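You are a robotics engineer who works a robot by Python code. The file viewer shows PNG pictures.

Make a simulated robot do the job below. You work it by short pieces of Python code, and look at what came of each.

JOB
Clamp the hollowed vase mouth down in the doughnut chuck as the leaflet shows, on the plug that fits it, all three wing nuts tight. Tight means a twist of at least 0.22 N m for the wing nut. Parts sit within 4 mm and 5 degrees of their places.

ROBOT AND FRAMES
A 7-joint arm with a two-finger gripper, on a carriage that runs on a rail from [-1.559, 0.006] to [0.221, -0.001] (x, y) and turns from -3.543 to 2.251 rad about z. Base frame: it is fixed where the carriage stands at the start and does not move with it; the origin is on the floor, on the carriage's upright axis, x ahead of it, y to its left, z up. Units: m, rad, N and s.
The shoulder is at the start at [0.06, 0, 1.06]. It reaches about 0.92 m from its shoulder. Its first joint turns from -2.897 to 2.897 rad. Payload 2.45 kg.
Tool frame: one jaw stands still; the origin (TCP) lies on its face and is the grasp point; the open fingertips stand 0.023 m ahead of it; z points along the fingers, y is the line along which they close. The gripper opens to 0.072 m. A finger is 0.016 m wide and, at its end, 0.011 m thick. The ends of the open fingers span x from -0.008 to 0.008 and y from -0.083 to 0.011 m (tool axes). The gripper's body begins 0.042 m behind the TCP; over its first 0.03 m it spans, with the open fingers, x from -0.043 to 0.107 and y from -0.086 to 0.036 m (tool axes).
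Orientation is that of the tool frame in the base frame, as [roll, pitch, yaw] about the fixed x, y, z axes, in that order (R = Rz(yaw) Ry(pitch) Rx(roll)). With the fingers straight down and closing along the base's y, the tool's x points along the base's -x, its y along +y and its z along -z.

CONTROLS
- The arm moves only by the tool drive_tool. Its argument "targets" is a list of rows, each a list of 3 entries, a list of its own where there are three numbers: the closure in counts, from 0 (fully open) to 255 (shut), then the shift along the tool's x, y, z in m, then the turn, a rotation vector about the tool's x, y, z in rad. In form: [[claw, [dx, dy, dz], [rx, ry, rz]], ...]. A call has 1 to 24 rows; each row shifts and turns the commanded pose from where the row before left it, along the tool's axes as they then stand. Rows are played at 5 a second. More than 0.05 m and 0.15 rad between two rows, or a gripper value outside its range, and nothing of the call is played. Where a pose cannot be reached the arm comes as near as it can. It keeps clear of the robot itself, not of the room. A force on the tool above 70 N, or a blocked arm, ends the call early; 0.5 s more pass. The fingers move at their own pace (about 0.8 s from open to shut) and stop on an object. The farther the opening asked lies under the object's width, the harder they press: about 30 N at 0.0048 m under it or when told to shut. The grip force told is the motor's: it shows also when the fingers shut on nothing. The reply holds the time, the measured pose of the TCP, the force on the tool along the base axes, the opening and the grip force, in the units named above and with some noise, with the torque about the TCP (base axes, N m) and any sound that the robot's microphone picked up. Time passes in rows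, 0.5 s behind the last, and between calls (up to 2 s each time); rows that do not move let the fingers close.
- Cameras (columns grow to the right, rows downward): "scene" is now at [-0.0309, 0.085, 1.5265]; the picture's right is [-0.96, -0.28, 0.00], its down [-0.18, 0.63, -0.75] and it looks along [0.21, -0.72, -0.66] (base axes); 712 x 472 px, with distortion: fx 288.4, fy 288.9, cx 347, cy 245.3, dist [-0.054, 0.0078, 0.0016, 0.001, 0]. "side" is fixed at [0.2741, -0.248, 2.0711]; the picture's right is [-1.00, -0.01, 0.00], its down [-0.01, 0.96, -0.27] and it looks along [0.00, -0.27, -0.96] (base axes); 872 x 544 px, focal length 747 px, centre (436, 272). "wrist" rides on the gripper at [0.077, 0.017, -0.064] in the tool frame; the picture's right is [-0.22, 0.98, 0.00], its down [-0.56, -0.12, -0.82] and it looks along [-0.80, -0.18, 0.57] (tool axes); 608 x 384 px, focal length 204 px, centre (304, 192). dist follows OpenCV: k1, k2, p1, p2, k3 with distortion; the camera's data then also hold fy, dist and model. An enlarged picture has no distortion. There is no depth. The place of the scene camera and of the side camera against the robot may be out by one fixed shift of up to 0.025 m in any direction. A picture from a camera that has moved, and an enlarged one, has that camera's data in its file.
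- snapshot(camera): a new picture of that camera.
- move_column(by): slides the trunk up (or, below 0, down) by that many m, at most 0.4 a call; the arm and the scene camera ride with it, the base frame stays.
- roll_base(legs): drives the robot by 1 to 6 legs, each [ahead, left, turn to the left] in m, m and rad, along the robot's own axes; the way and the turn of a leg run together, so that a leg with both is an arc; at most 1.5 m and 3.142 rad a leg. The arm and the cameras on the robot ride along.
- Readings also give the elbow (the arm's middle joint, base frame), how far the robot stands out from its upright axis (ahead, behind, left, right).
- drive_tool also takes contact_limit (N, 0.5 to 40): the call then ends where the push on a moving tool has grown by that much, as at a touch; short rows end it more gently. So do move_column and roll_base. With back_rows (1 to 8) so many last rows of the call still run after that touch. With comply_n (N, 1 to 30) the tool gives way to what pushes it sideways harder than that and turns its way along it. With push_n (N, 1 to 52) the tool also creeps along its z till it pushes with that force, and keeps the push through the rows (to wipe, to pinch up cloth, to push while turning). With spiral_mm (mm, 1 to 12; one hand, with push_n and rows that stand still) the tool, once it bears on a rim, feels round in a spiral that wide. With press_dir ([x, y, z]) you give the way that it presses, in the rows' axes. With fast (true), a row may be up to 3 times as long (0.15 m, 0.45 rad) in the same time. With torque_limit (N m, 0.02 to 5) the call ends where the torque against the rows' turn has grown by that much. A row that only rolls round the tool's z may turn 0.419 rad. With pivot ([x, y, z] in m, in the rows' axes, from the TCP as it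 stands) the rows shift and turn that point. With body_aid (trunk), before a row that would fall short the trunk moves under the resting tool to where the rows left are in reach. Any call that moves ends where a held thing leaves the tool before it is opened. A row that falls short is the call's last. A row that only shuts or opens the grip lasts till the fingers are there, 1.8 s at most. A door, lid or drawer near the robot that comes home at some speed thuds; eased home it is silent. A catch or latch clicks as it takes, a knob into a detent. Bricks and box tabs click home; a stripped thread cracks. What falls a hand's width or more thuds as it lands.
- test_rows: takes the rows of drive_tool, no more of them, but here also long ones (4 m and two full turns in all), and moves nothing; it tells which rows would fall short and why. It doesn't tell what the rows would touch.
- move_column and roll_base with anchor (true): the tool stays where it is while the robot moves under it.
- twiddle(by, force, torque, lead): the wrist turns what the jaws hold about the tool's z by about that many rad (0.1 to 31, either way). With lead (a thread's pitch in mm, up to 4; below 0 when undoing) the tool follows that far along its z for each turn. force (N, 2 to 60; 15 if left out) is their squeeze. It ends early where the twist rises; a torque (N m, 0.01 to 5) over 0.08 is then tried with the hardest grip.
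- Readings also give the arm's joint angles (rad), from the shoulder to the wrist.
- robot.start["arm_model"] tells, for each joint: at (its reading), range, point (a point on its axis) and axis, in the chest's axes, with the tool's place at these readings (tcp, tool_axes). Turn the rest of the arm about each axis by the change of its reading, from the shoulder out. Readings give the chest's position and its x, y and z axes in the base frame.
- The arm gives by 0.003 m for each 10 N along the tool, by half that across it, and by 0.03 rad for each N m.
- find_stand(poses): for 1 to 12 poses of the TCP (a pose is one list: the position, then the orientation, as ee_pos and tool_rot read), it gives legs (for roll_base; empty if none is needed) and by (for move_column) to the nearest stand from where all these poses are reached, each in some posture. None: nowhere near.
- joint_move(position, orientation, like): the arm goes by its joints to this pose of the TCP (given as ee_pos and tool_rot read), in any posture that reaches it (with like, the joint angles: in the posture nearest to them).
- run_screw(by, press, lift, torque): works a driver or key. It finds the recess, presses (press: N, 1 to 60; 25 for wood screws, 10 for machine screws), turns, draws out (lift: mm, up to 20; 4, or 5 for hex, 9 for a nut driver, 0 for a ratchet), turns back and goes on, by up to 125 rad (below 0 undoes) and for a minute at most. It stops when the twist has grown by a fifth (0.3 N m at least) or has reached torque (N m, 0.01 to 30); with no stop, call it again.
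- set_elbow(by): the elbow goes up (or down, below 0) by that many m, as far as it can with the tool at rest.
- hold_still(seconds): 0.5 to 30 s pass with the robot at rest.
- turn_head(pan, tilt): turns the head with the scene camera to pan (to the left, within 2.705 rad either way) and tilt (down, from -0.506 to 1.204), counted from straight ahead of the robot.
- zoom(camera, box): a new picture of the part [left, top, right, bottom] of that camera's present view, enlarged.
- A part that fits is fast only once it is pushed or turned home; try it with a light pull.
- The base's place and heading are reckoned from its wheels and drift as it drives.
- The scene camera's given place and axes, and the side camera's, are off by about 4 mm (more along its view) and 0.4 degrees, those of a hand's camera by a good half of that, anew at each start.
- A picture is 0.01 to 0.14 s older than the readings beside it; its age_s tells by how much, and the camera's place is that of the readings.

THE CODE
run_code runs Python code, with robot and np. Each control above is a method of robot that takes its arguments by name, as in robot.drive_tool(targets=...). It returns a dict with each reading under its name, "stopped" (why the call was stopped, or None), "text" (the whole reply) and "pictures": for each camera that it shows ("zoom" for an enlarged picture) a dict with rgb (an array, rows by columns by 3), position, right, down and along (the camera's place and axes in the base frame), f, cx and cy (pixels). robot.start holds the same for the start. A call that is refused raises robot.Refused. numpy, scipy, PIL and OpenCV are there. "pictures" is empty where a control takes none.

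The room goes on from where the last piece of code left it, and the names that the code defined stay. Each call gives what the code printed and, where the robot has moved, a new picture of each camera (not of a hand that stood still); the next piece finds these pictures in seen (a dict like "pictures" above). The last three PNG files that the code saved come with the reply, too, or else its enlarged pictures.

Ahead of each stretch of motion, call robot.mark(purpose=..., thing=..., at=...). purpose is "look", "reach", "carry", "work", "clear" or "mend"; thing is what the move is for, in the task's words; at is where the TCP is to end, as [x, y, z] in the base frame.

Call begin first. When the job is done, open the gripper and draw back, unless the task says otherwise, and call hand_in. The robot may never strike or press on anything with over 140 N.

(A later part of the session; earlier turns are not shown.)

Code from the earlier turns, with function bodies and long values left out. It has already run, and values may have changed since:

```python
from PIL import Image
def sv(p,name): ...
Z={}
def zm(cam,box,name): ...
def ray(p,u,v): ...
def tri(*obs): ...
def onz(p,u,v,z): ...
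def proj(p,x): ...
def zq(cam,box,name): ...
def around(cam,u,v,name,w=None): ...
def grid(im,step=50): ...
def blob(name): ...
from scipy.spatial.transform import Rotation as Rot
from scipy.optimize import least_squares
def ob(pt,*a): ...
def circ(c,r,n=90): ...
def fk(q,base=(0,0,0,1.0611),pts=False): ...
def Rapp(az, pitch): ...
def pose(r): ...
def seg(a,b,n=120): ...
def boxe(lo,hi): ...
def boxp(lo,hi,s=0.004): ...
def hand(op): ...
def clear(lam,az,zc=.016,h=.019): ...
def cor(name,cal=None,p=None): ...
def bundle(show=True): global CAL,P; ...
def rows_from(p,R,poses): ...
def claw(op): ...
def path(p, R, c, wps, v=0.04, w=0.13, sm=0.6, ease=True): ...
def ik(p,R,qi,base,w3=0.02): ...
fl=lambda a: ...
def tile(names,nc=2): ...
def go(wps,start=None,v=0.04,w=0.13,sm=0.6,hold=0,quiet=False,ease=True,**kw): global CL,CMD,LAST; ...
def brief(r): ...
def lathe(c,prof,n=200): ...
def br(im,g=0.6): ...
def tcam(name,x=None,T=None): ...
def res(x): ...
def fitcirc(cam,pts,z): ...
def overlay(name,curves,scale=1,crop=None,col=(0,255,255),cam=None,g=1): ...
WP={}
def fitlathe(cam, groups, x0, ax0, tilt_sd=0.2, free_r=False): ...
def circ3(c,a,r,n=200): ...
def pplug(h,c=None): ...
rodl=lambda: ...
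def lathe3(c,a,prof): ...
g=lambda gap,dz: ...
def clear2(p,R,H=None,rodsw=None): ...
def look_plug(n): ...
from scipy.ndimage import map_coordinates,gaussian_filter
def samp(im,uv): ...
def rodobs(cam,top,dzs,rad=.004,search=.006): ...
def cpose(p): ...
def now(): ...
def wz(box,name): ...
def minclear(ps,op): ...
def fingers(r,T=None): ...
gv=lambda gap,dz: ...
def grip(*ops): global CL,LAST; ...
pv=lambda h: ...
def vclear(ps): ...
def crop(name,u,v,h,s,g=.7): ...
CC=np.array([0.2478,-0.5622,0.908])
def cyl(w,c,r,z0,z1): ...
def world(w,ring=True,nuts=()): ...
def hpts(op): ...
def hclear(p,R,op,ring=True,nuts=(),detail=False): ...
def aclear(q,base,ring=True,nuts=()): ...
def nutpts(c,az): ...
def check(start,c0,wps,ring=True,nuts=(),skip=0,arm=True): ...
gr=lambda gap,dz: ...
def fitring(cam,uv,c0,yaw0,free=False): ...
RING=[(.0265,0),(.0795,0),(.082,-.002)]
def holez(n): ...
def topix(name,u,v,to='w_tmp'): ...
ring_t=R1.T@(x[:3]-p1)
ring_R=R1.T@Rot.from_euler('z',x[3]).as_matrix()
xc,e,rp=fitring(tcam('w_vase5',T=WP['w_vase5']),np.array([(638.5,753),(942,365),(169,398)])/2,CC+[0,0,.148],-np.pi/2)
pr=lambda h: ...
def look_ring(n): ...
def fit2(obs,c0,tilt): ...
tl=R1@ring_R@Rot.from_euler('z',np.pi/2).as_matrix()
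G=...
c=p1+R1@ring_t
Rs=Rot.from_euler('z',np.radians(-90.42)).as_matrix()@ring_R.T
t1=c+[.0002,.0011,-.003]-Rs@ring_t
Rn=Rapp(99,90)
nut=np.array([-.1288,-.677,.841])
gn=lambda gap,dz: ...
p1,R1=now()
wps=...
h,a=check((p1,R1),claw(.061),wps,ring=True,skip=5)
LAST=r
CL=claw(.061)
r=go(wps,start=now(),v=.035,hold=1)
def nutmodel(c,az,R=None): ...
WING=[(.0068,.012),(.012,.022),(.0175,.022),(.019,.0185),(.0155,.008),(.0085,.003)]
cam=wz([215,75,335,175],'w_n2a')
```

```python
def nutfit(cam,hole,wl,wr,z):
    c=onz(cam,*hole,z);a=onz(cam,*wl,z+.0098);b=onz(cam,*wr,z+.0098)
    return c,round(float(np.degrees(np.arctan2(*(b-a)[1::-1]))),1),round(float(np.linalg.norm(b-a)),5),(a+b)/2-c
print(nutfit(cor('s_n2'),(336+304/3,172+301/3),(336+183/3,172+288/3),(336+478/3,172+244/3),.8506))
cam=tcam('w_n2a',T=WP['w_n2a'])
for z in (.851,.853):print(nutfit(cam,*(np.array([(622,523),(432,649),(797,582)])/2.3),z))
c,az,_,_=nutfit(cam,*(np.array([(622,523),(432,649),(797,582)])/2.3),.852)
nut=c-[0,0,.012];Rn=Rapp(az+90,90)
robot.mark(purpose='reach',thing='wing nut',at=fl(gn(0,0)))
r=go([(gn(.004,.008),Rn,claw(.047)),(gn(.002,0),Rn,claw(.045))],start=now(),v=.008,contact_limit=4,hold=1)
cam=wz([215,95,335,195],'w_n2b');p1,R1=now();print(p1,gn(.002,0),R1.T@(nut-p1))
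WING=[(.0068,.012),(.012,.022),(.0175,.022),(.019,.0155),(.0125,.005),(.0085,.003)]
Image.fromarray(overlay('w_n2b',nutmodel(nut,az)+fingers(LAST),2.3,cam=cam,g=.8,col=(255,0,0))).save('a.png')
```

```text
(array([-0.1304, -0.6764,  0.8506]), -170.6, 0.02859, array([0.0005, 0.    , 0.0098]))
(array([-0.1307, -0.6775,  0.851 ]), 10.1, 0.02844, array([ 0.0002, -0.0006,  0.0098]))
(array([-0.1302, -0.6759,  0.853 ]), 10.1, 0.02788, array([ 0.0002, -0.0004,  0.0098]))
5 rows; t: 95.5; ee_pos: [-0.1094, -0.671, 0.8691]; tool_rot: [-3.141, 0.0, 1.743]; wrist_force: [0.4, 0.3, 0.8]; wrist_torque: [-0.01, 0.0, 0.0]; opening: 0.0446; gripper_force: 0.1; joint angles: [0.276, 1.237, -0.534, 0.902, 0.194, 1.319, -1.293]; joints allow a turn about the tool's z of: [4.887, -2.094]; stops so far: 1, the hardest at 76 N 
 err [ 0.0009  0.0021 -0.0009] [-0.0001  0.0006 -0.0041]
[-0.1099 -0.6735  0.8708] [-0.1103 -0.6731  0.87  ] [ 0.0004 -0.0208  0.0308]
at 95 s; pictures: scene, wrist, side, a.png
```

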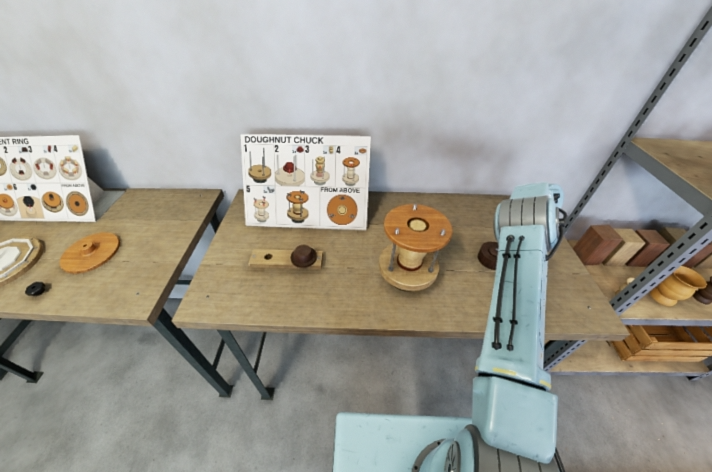

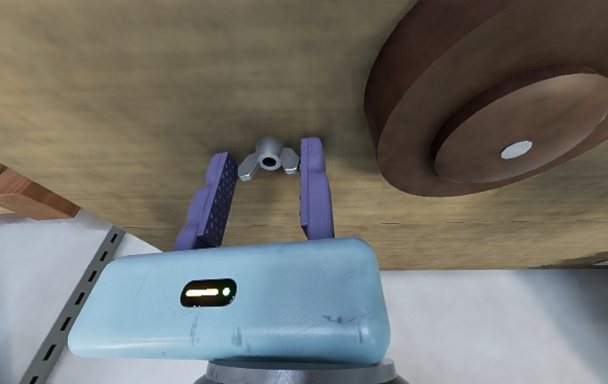

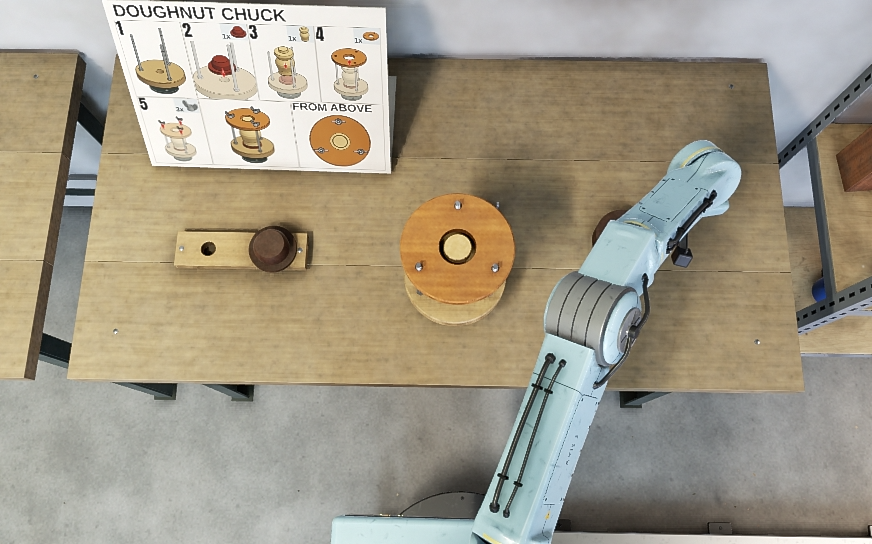

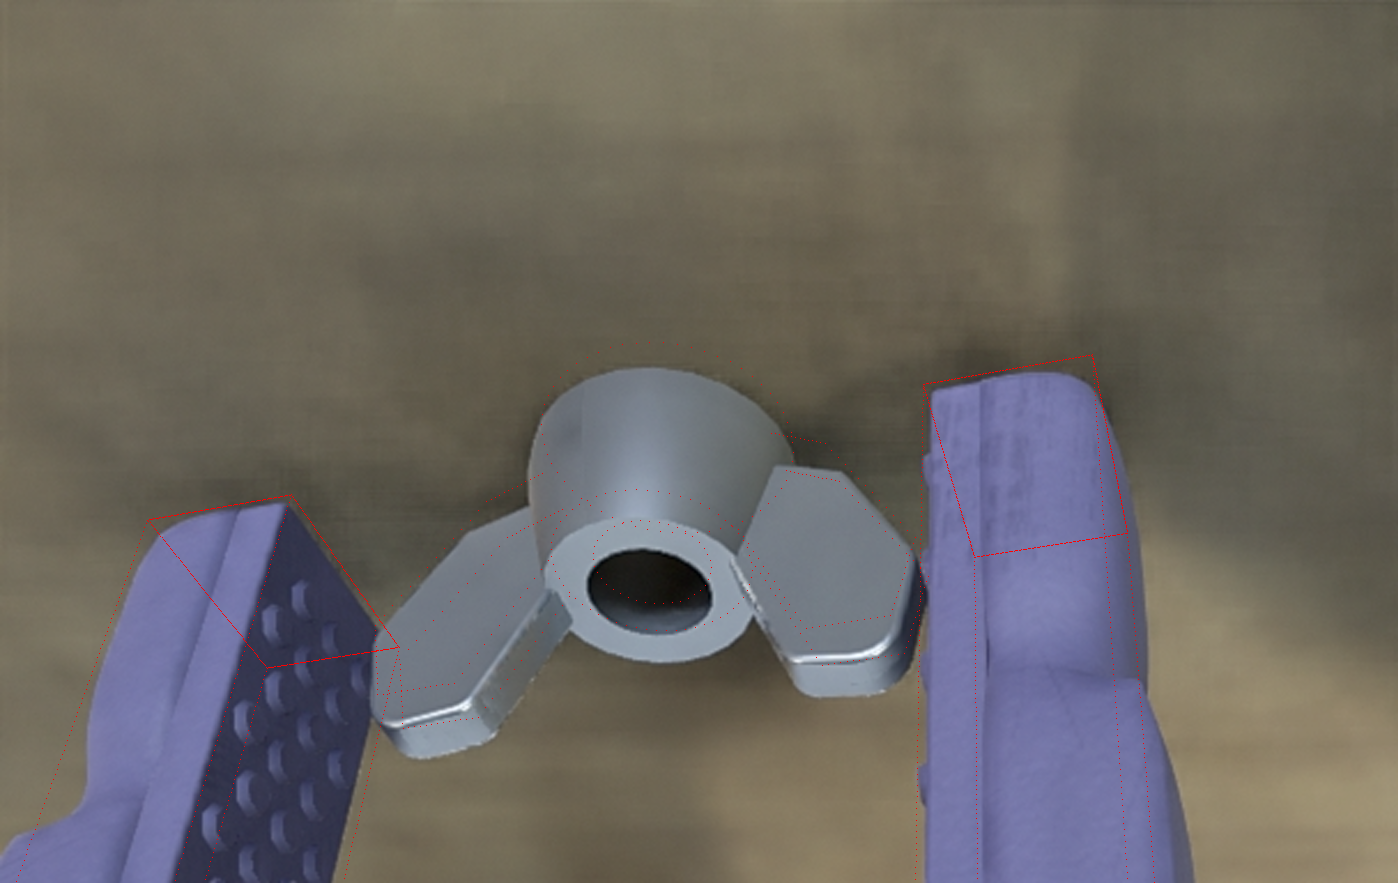

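```python
NP=np.array([[0,0,.012],[-.0142,0,.0218],[.0142,0,.0218]])
def nutpose(name,px,s=2.3,free=False,T=None):
    T=T or WP[name];cam=tcam(name,T=T);px=np.array(px)/s
    az0=np.arctan2(*(onz(cam,*px[2],T[0][2]-.03)-onz(cam,*px[1],T[0][2]-.03))[1::-1])
    f=lambda x:(proj(cam,x[:3]+NP@Rot.from_euler('z',x[3]).as_matrix().T)-px).ravel()
    s_=least_squares(f,np.r_[onz(cam,*px[0],T[0][2]-.03),az0],x_scale=[.001]*3+[.05])
    return s_.x[:3],float(np.degrees(s_.x[3])),T[1].T@(s_.x[:3]-T[0]),s_.fun
print(nutpose('w_n2a',[(622,523),(432,649),(797,582)]))
print(nutpose('w_n2b',[(650,591),(441,735),(843,679)]))
```

```text
(array([-0.1305, -0.6774,  0.8395]), 10.134867851662316, array([ 0.0008, -0.0251,  0.0535]), array([ 1.0553,  1.6601, -0.8326, -0.613 , -0.1913, -0.9698]))
(array([-0.131 , -0.6796,  0.8403]), 9.541246640376299, array([-0.0024, -0.0219,  0.0305]), array([ 0.659 ,  2.462 , -0.895 , -0.8605,  0.2427, -1.4774]))
at 95 s; pictures: none, as the robot has not moved
```

```python
def closeon(dx,dy,dz=0):
    global LAST,CL
    h=[dx/2,dy/2,dz/2];O=[0,0,0]
    r=robot.drive_tool(targets=[[CL,h,O],[claw(.041),h,O],[claw(.0375),O,O],[claw(.030),O,O],[claw(.030),O,O]]);LAST=r;CL=claw(.030);print(brief(r));return r
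r=closeon(-.002,-.0026)
assert .034<r['opening']<.041
wz([215,95,335,195],'w_n2c')
p1,R1=now()
nut_t=np.array([0,-r['opening']/2,.0305])
Rt=Rapp(188,90)
ROD=[np.array([xc[0],xc[1],1.058])+.062*np.array([np.cos(a),np.sin(a),0]) for a in np.radians(-90.4+np.array([0,120,240]))]
pn=lambda i,h,R:ROD[i]+[0,0,h]-R@nut_t
wps=[(p1+[0,0,.05],R1,CL),(p1+[.06,.03,.14],Rapp(120,90),CL),(pn(0,.035,Rt)+[-.11,0,0],Rapp(165,90),CL),(pn(0,.03,Rt),Rt,CL),(pn(0,.007,Rt),Rt,CL)]
h,a=check((p1,R1),claw(.04),[(a,b,claw(.04)) for a,b,c in wps]);assert h>12 and a>12
robot.mark(purpose='carry',thing='wing nut',at=fl(pn(0,0,Rt)))
r=go([(p1+[0,0,.008],R1,CL)],start=(p1,R1),v=.005)
if not r['stopped']: r=go(wps,start=CMD,v=.028,hold=2)
cam=wz([215,95,335,195],'w_n2d');cam=wz([0,0,608,384],'w_n2e')
Image.fromarray(tile([overlay(k,[],1.15,cam=Z[k]) for k in('w_n2c','w_n2d')])).save('a.png')
Image.fromarray(overlay('w_n2e',[circ(r_,.004,30) for r_ in ROD],2.3,cam=cam)).save('b.png')
```

```text
t: 96.9; ee_pos: [-0.1098, -0.6738, 0.8689]; tool_rot: [-3.14, 0.0, 1.743]; wrist_force: [0.6, 0.6, 0.3]; mean force: [-0.1, -0.22, 0.38]; wrist_torque: [0.0, -0.01, -0.03]; opening: 0.0376; gripper_force: 29.0; joint angles: [0.283, 1.25, -0.536, 0.874, 0.187, 1.337, -1.292]; joints allow a turn about the tool's z of: [4.712, -2.094]; stops so far: 1, the hardest at 76 N
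hand [258.9, 259.9] 21.5 arm 113.3 q [-0.41  0.59 -0.54  1.51 -0.06  1.34 -2.29]
3 rows; t: 98.0; ee_pos: [-0.1105, -0.6731, 0.8783]; tool_rot: [-3.14, 0.0, 1.743]; wrist_force: [-0.2, -0.6, 0.5]; wrist_torque: [0.0, 0.01, 0.01]; opening: 0.0376; gripper_force: 28.7; joint angles: [0.281, 1.236, -0.536, 0.874, 0.176, 1.353, -1.293]; joints allow a turn about the tool's z of: [4.887, -2.094]; stops so far: 1, the hardest at 76 N 
 err [0.0001 0.0026 0.0013] [0.0007 0.0013 0.0005]
22 rows; t: 102.5; ee_pos: [0.244, -0.603, 1.0981]; tool_rot: [-3.14, 0.004, -3.002]; wrist_force: [-0.5, -0.2, -1.5]; mean force: [0.31, -0.18, -0.43]; wrist_torque: [0.02, 0.01, -0.02]; opening: 0.0376; gripper_force: 28.3; joint angles: [-0.222, 0.536, -0.241, 1.52, -0.222, 1.297, -2.138]; joints allow a turn about the tool's z of: [6.283, -1.222]; stops so far: 1, the hardest at 76 N 
 err [-0.0007  0.0035  0.0026] [-0.001  -0.0042 -0.    ]
tile 700 500
at 103 s; pictures: scene, wrist, side, a.png, b.png
```

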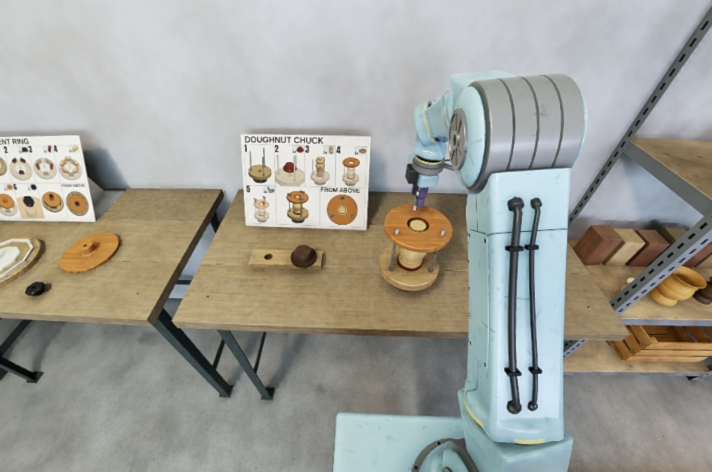

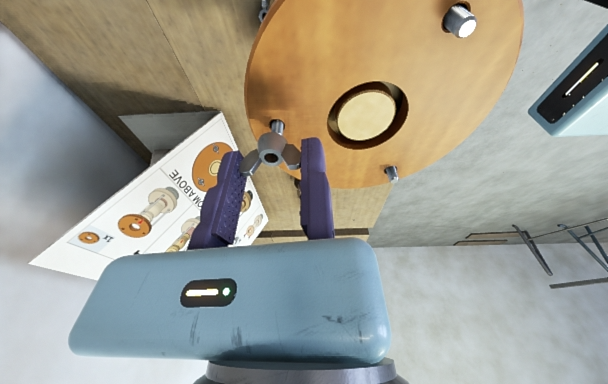

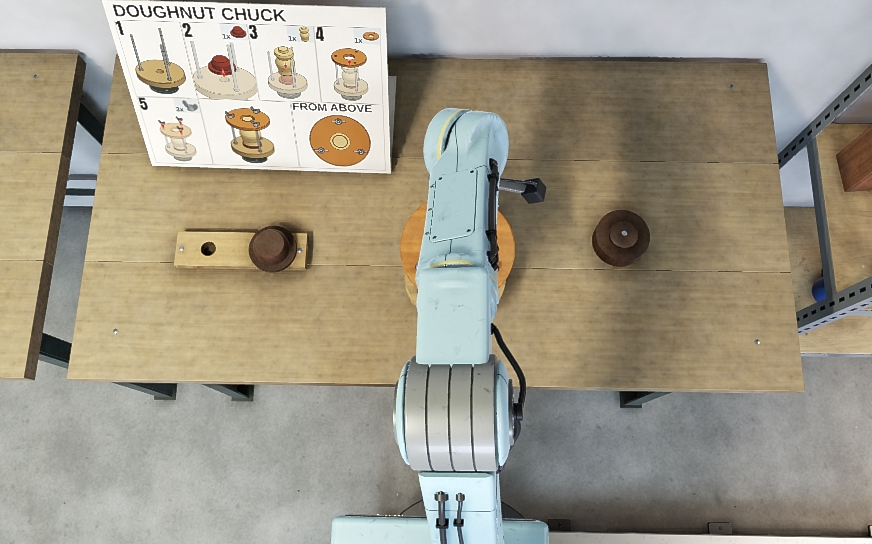

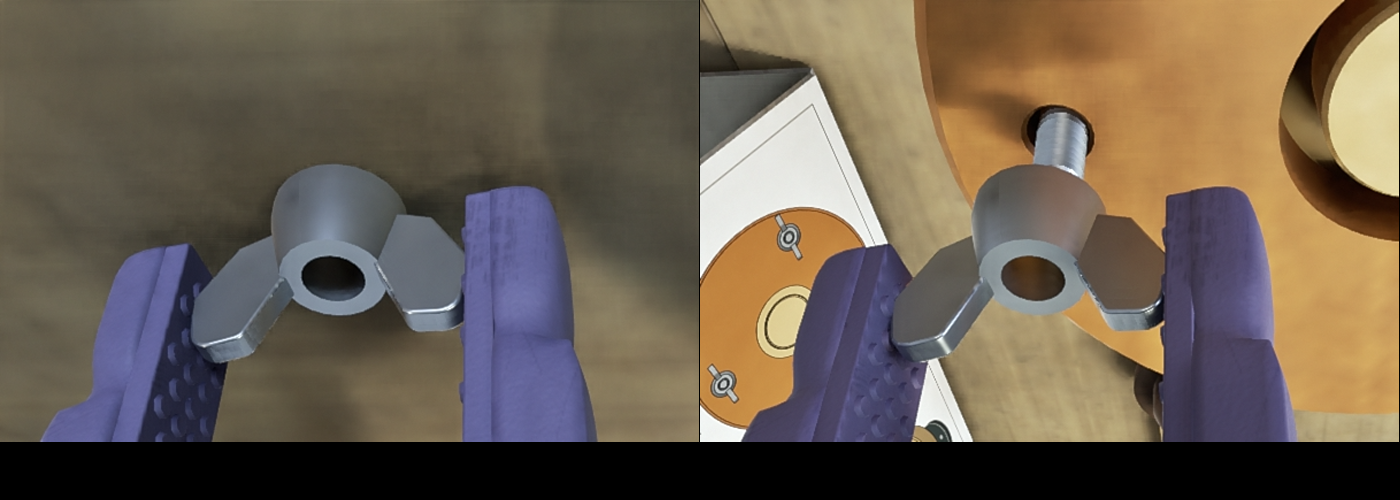

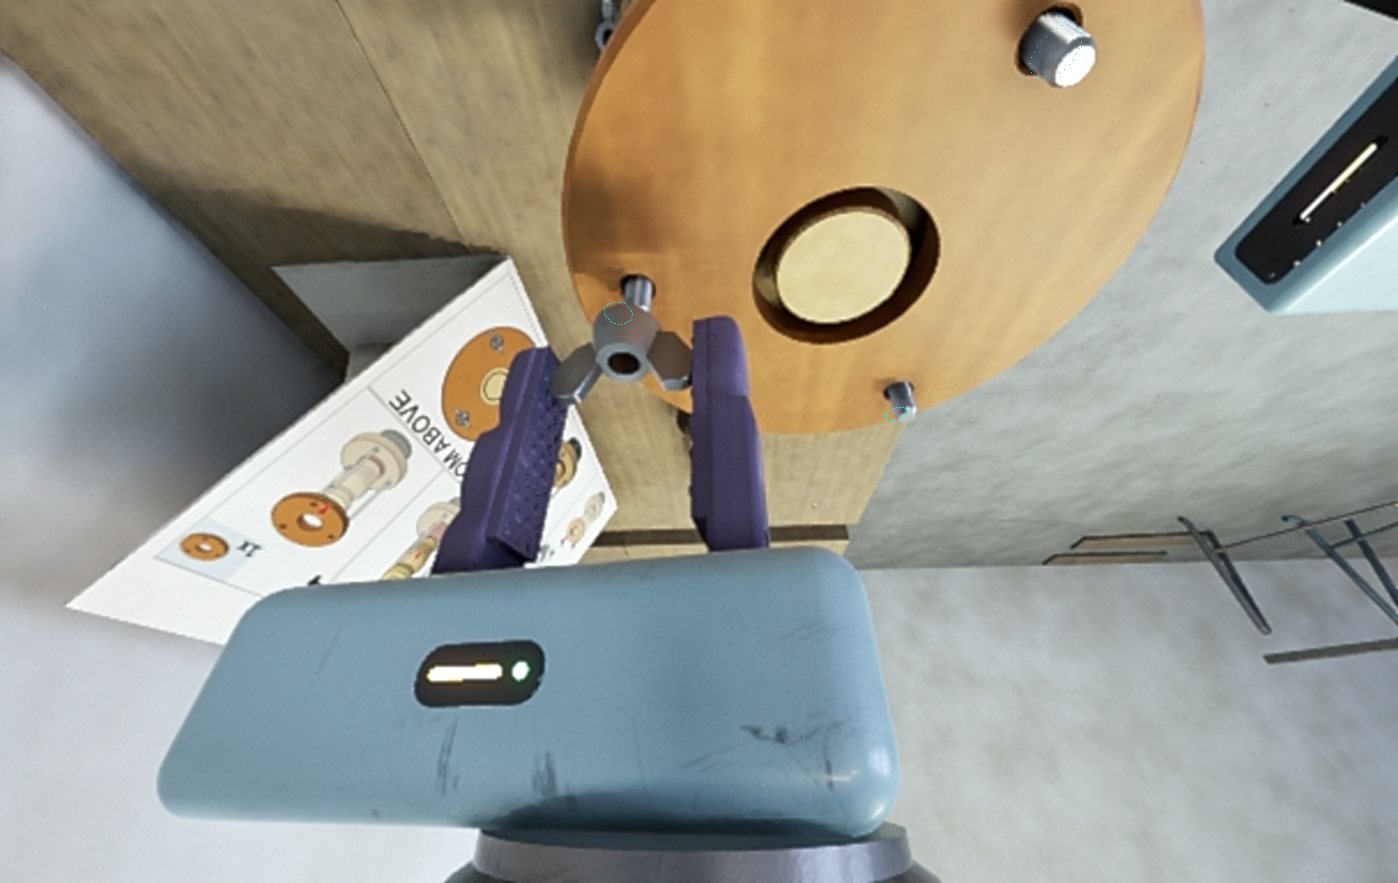

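```python
def edgefit(cam,c0,specs,iters=(6,3,2),mask=None):
    # horizontal circles (r,dz) about centre c; robust fit of c to colour edges
    im=gaussian_filter(cam['rgb'].astype(float),(.6,.6,0));c=np.array(c0,float);Hh,Ww=im.shape[:2]
    for S in iters:
        data=[]
        for r,dz in specs:
            X=circ([0,0,dz],r,120);uv=proj(cam,c+X);T=np.roll(uv,-1,0)-np.roll(uv,1,0);N=np.c_[T[:,1],-T[:,0]];N/=np.linalg.norm(N,axis=1)[:,None]
            ok=(uv[:,0]>S+1)&(uv[:,0]<Ww-S-1)&(uv[:,1]>S+1)&(uv[:,1]<Hh-S-1)&(((c+X-cam['position'])@cam['along'])>.02)
            if r>.06: ok&=((c+X-cam['position'])[:,:2]*X[:,:2]).sum(1)>0   # far-side silhouette only
            if mask is not None: ok&=~mask(uv)
            s=np.arange(-S,S+.01,.1);pr=samp(im,uv[ok][:,None]+s[None,:,None]*N[ok][:,None]);g=np.linalg.norm(np.gradient(pr,axis=1),axis=2)
            data.append((X[ok],uv[ok]+s[g.argmax(1)][:,None]*N[ok],N[ok]))
        X,U,N=[np.vstack(d) for d in zip(*data)]
        s_=least_squares(lambda c:((proj(cam,c+X)-U)*N).sum(1),c,loss='cauchy',f_scale=S/6,x_scale=.001);c=s_.x
    return c,len(X),float(np.median(abs(s_.fun)))
fmask=lambda uv:((uv[:,0]>195)&(uv[:,0]<338)&(uv[:,1]>132))|(uv[:,1]>232)
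cam=tcam('w_n2e',T=WP['w_n2e']);p1,R1=WP['w_n2e']
rc,n,e=edgefit(cam,np.mean(ROD,0)+[0,.004,-.013],[(.0821,-.002),(.0266,0)]);print(p1,rc,n,e)
print('R',onz(cam,1075/2.3,65/2.3,rc[2]+.013)-rc,ROD[2]-np.mean(ROD,0),'L',onz(cam,906/2.3,414/2.3,rc[2]+.013)-rc,ROD[1]-np.mean(ROD,0))
rod=rc+ROD[0]-np.mean(ROD,0)+[0,0,.013]
cz=tcam('w_n2d',T=WP['w_n2d']);print(rodobs(cz,rod,[(.007,.012)],rad=.004,search=.002))
print('rod in tool',R1.T@(rod-p1))
print(nutpose('w_n2d',[(333,277.5),(226,350),(432,321.5)],s=1.15))
around('scene',417,200,'c_n2',w=60);Image.fromarray(overlay('c_n2',rodl(),2,g=.8)).save('a.png')
Image.fromarray(overlay('w_n2d',nutmodel(p1+R1@nut_t,98)+[circ(rod,.004,40),circ(rod-[0,0,.013],.0056,40)],2.3,cam=cz,col=(255,0,0))).save('b.png')
```

```text
[ 0.2445 -0.6018  1.0978] [ 0.2493 -0.5589  1.0458] 207 0.20902176479482498
R [-0.0531  0.0312  0.013 ] [-0.0535  0.0314  0.    ] L [0.0514 0.0294 0.013 ] [0.0539 0.0306 0.    ]
[(array([ 0.2802,  0.9599, -0.    ]), np.float64(0.0005999999999999539), 0.008)]
rod in tool [-0.0015 -0.0195  0.039 ]
(array([ 0.247 , -0.6214,  1.067 ]), 97.27002561649842, array([ 0.0004, -0.0197,  0.0308]), array([ 0.4726,  2.3702, -0.7815, -0.8566,  0.3086, -1.3937]))
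at 103 s; pictures: a.png, b.png
```

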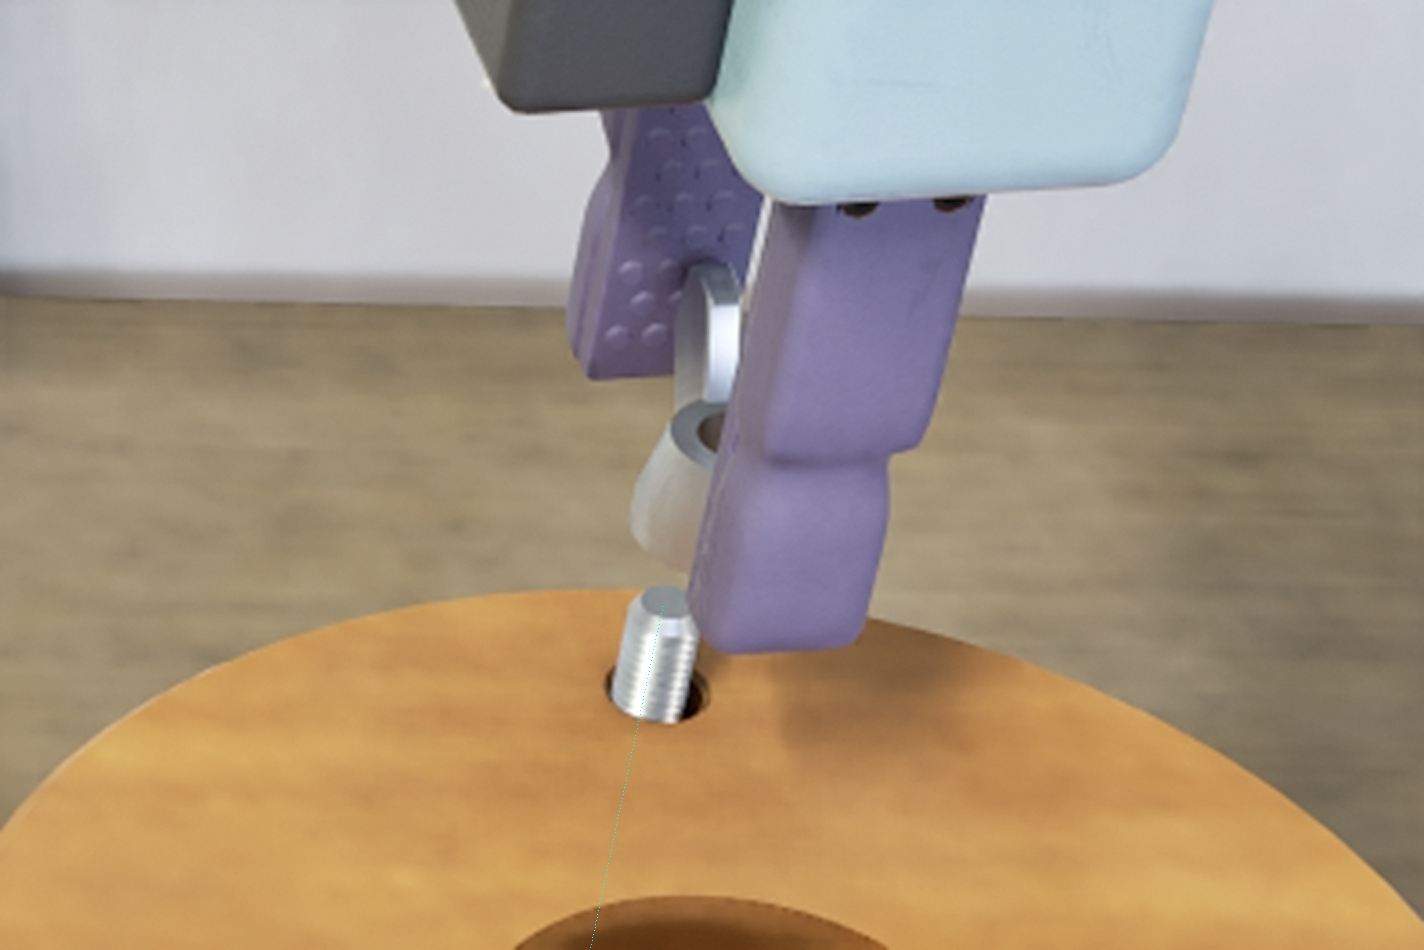

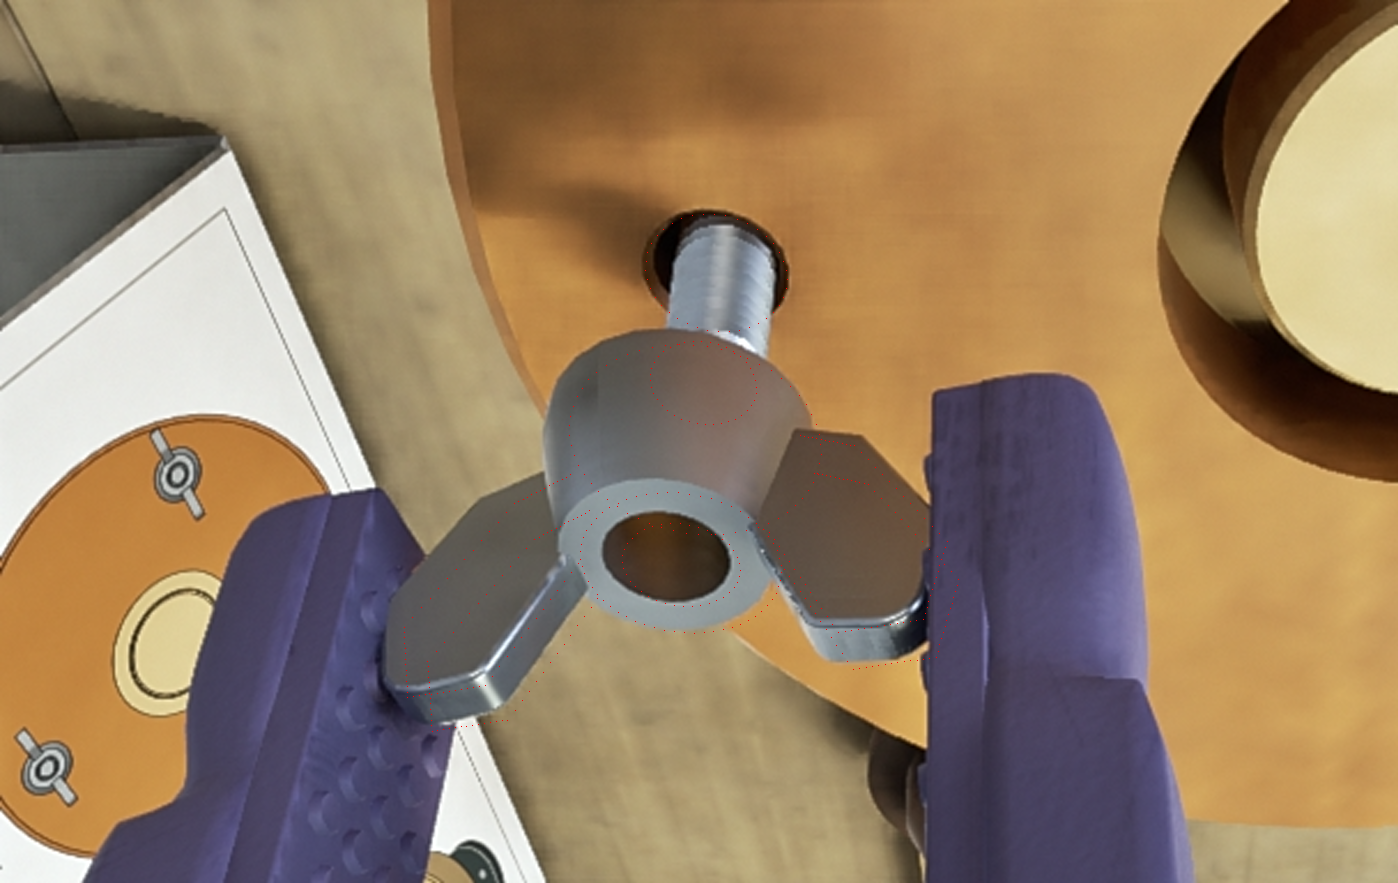

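```python
NP=np.array([[0,0,.0116],[-.0139,0,.0215],[.0139,0,.0215]])
nut_t=np.array([.0023,-.0188,.0285])
p1,R1=now()
r=go([(p1+R1@[-.004,-.0002,.0075],R1,CL)],start=(p1,R1),v=.004,contact_limit=2,hold=1)
RD=np.array(ROD)-np.mean(ROD,0)
def rodtool(i,n,dz=(.009,.012),guess=None):
    global rc
    cam=wz([0,0,608,384],'w_f%s'%n);p1,R1=WP['w_f%s'%n]
    best=None
    for d in ([0,0,0],[0,-.003,0],[0,.003,0],[.003,0,0],[-.003,0,0]):
        o=edgefit(cam,(rc if guess is None else guess)+d,[(.0821,-.002),(.0266,0)],mask=fmask)
        if best is None or o[2]<best[2]:best=o
    rc,k,e=best;rod=rc+RD[i]+[0,0,.013]
    print('tcp',p1,'ring',rc,k,round(e,2),'rod in tool',R1.T@(rod-p1));return rod
rod=rodtool(0,'a');cz=wz([215,95,335,195],'w_n2f');p1,R1=now();print(rodobs(cz,rod,[(.010,.0125)],rad=.004,search=.002))
around('scene',417,200,'c_n2',w=60);Image.fromarray(overlay('c_n2',[seg(P['rodF'],P['rodF']+[0,0,.03])],2,g=.8)[200:800,400:1000]).save('a.png')
Image.fromarray(overlay('w_n2f',nutmodel(p1+R1@nut_t,98)+[circ(rod,.004,40),circ(rod-[0,0,.013],.0056,40)],2.3,cam=cz,col=(255,0,0))).save('b.png')
```

```text
5 rows; t: 103.7; ee_pos: [0.2472, -0.603, 1.0895]; tool_rot: [-3.14, 0.004, -3.002]; wrist_force: [0.9, 0.9, 0.1]; wrist_torque: [0.01, 0.01, 0.0]; opening: 0.0376; gripper_force: 28.6; joint angles: [-0.227, 0.543, -0.237, 1.531, -0.211, 1.274, -2.124]; joints allow a turn about the tool's z of: [6.283, -1.222]; stops so far: 1, the hardest at 76 N 
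 err [-0.0014 -0.0016 -0.0008] [-0.0005 -0.0004  0.0004]
tcp [ 0.2482 -0.6019  1.0903] ring [ 0.2489 -0.5588  1.0457] 170 0.24 rod in tool [ 0.0025 -0.0188  0.0315]
[(array([ 0.2893,  0.9572, -0.    ]), np.float64(0.000574999999999954), 0.00795)]
at 104 s; pictures: scene, wrist, side, a.png, b.png
```

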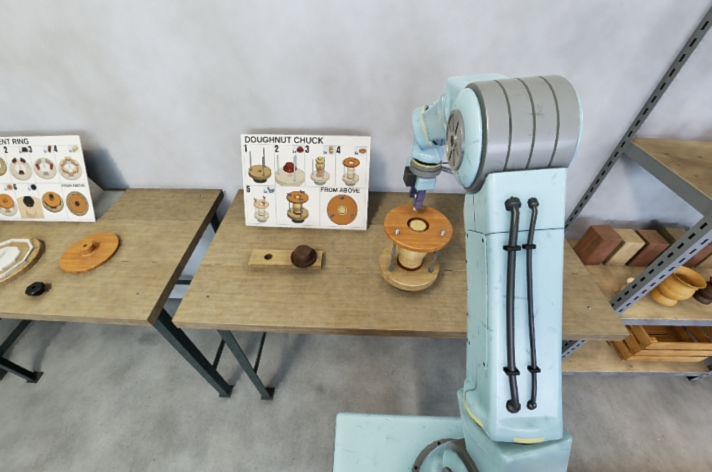

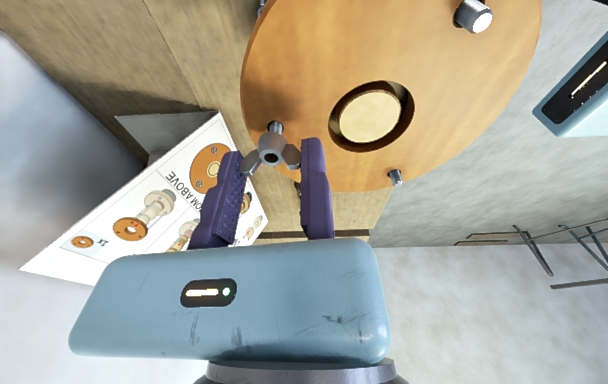

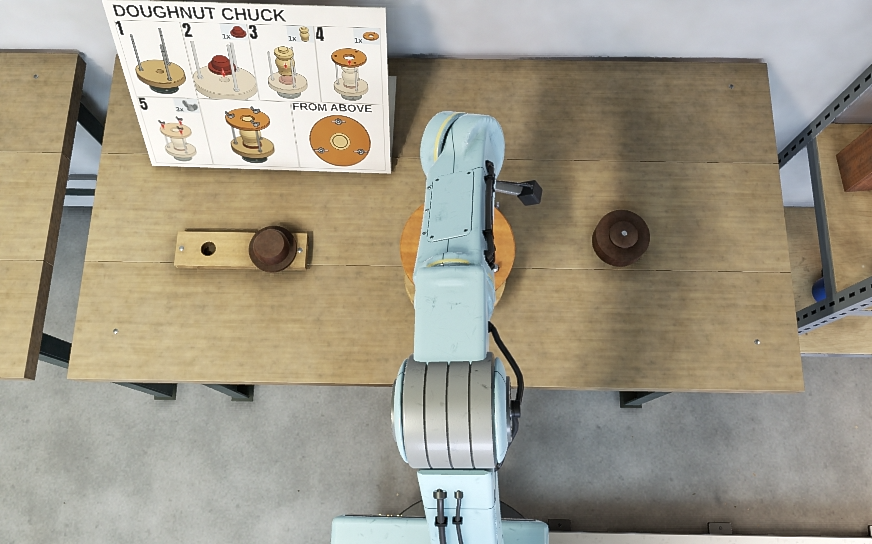

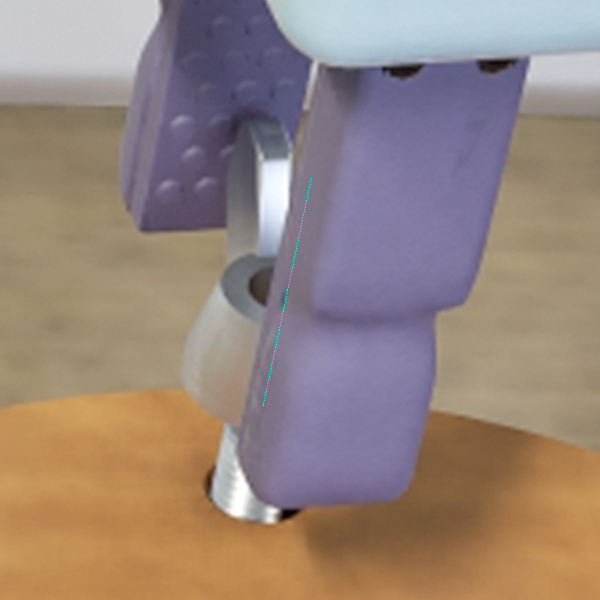

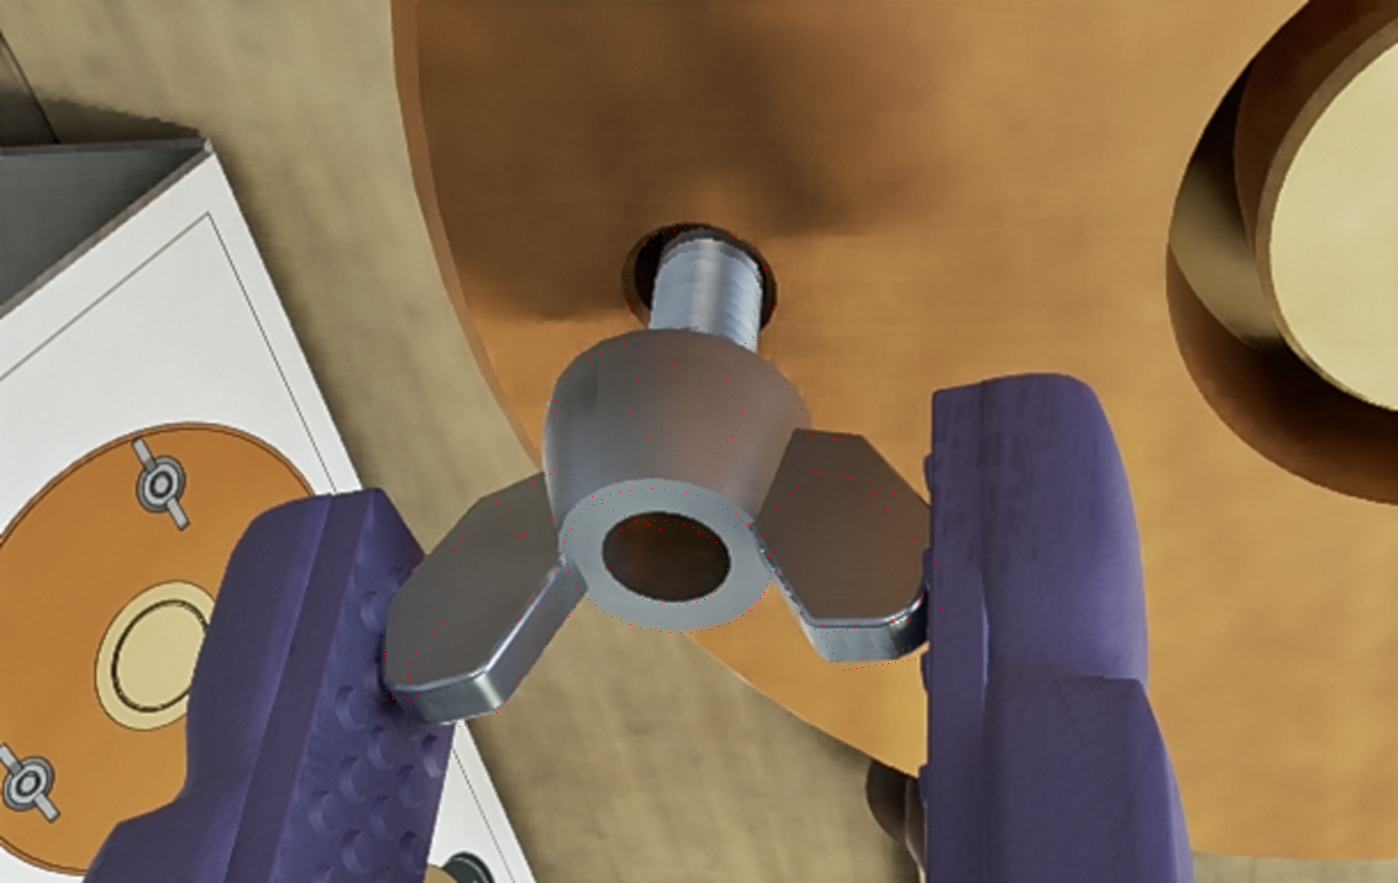

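```python
r=robot.drive_tool(targets=[[CL,[0,.0005,.001],[0,0,0]]]+[[CL,[0,0,.001],[0,0,0]]]*8,contact_limit=2);LAST=r;print(brief(r))
def look_nut(i,n,az=None):
    rod=rodtool(i,n);cz=wz([215,95,335,195],'w_z%s'%n);p1,R1=now()
    u,v={0:(417,200),1:(397,225),2:(443,227)}[i]
    around('scene',u,v,'c_z%s'%n,w=60);k=('rodF','rodL','rodR')[i]
    a=overlay('c_z%s'%n,[seg(P[k],P[k]+[0,0,.03],30)],1.5,(P[k]+[0,0,.005],600,576),g=.8)
    b=overlay('w_z%s'%n,[circ(rod,.004,40),circ(rod-[0,0,.013],.0056,40)]+nutmodel(p1+R1@nut_t,0,R1@np.array([[0,1,0],[1,0,0],[0,0,-1.]])),1.5,cam=cz,col=(255,0,0))
    Image.fromarray(np.hstack([a,b])).save('a.png');return rod
rod=look_nut(0,'b')
```

```text
t: 105.8; ee_pos: [0.2495, -0.6021, 1.081]; tool_rot: [-3.14, 0.004, -3.002]; wrist_force: [-1.0, -0.3, -0.2]; wrist_torque: [-0.02, 0.01, 0.0]; opening: 0.0376; gripper_force: 28.4; joint angles: [-0.227, 0.55, -0.234, 1.55, -0.201, 1.244, -2.114]; joints allow a turn about the tool's z of: [6.283, -1.396]; stops so far: 1, the hardest at 76 N
tcp [ 0.2491 -0.6009  1.0818] ring [ 0.2494 -0.5587  1.0462] 165 0.25 rod in tool [ 0.0029 -0.0195  0.0226]
at 106 s; pictures: scene, wrist, side, a.png
```

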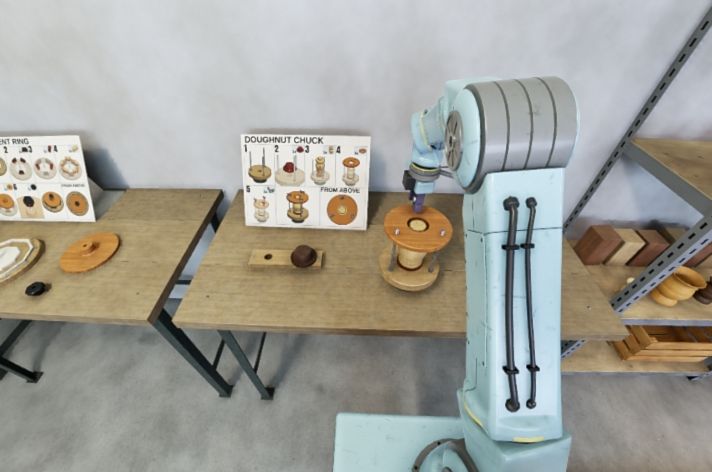

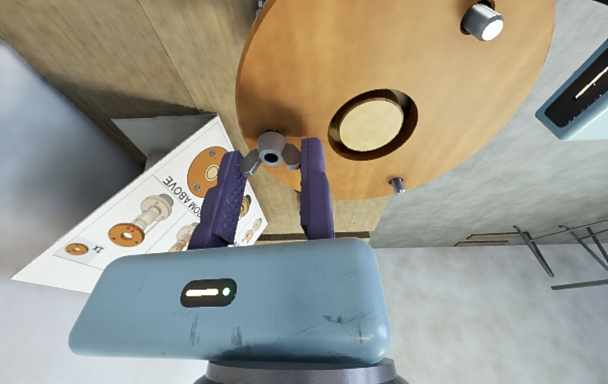

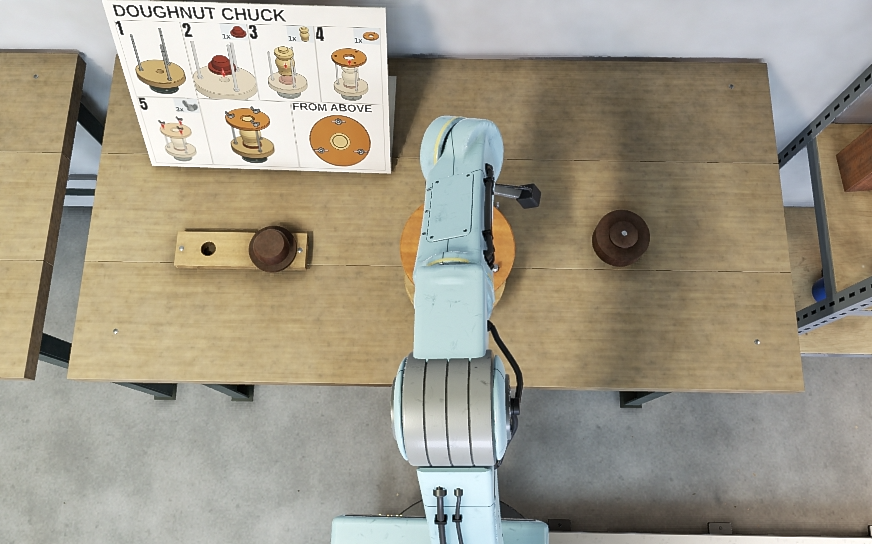

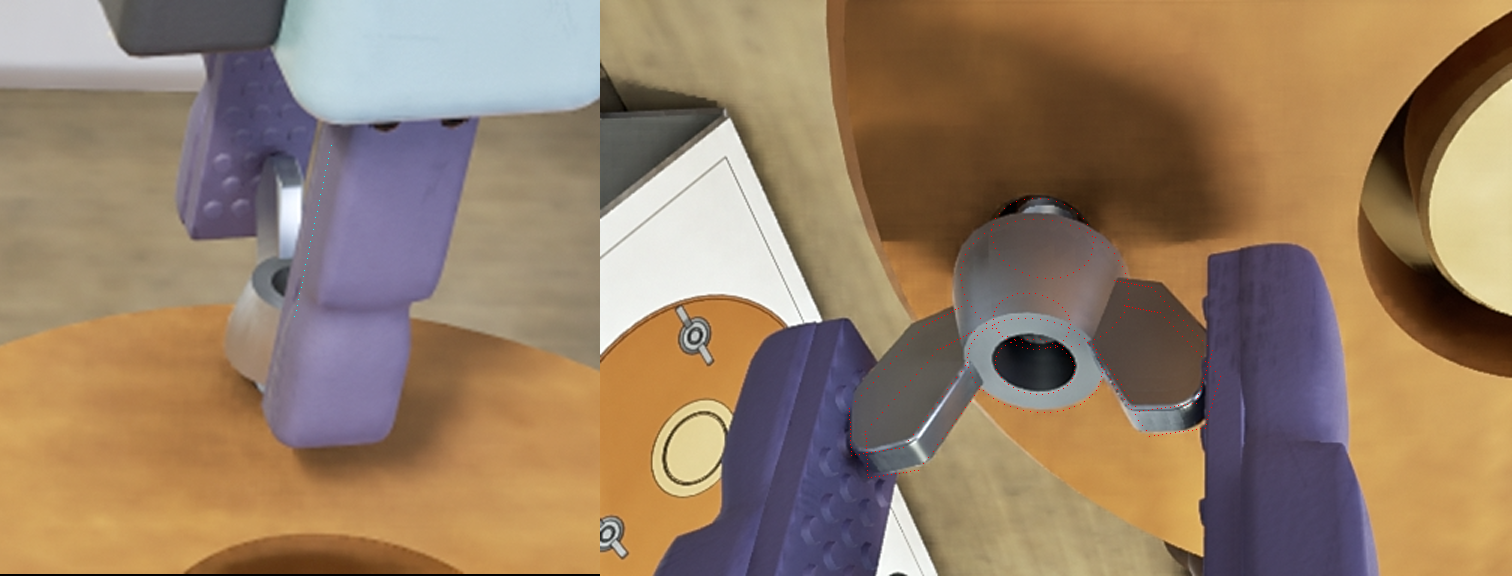

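```python
r=robot.drive_tool(targets=[[CL,[0,0,.001],[0,0,0]]]*9,contact_limit=2);LAST=r;print(brief(r))
rod=look_nut(0,'c')
```

```text
t: 106.4; ee_pos: [0.2479, -0.6024, 1.0792]; tool_rot: [-3.14, 0.004, -3.002]; wrist_force: [-1.5, -0.8, -0.9]; wrist_torque: [0.07, 0.03, -0.04]; opening: 0.0376; gripper_force: 28.9; joint angles: [-0.227, 0.552, -0.234, 1.55, -0.201, 1.244, -2.114]; joints allow a turn about the tool's z of: [6.283, -1.396]; stops so far: 1, the hardest at 76 N; stopped in row 1: the force on the tool changed by as much as was asked; the commanded pose now lies on the row's line, as far along as the tool got
tcp [ 0.248  -0.6023  1.0805] ring [ 0.2487 -0.5599  1.0455] 164 0.23 rod in tool [ 0.0025 -0.0195  0.0219]
at 106 s; pictures: scene, wrist, side, a.png
```

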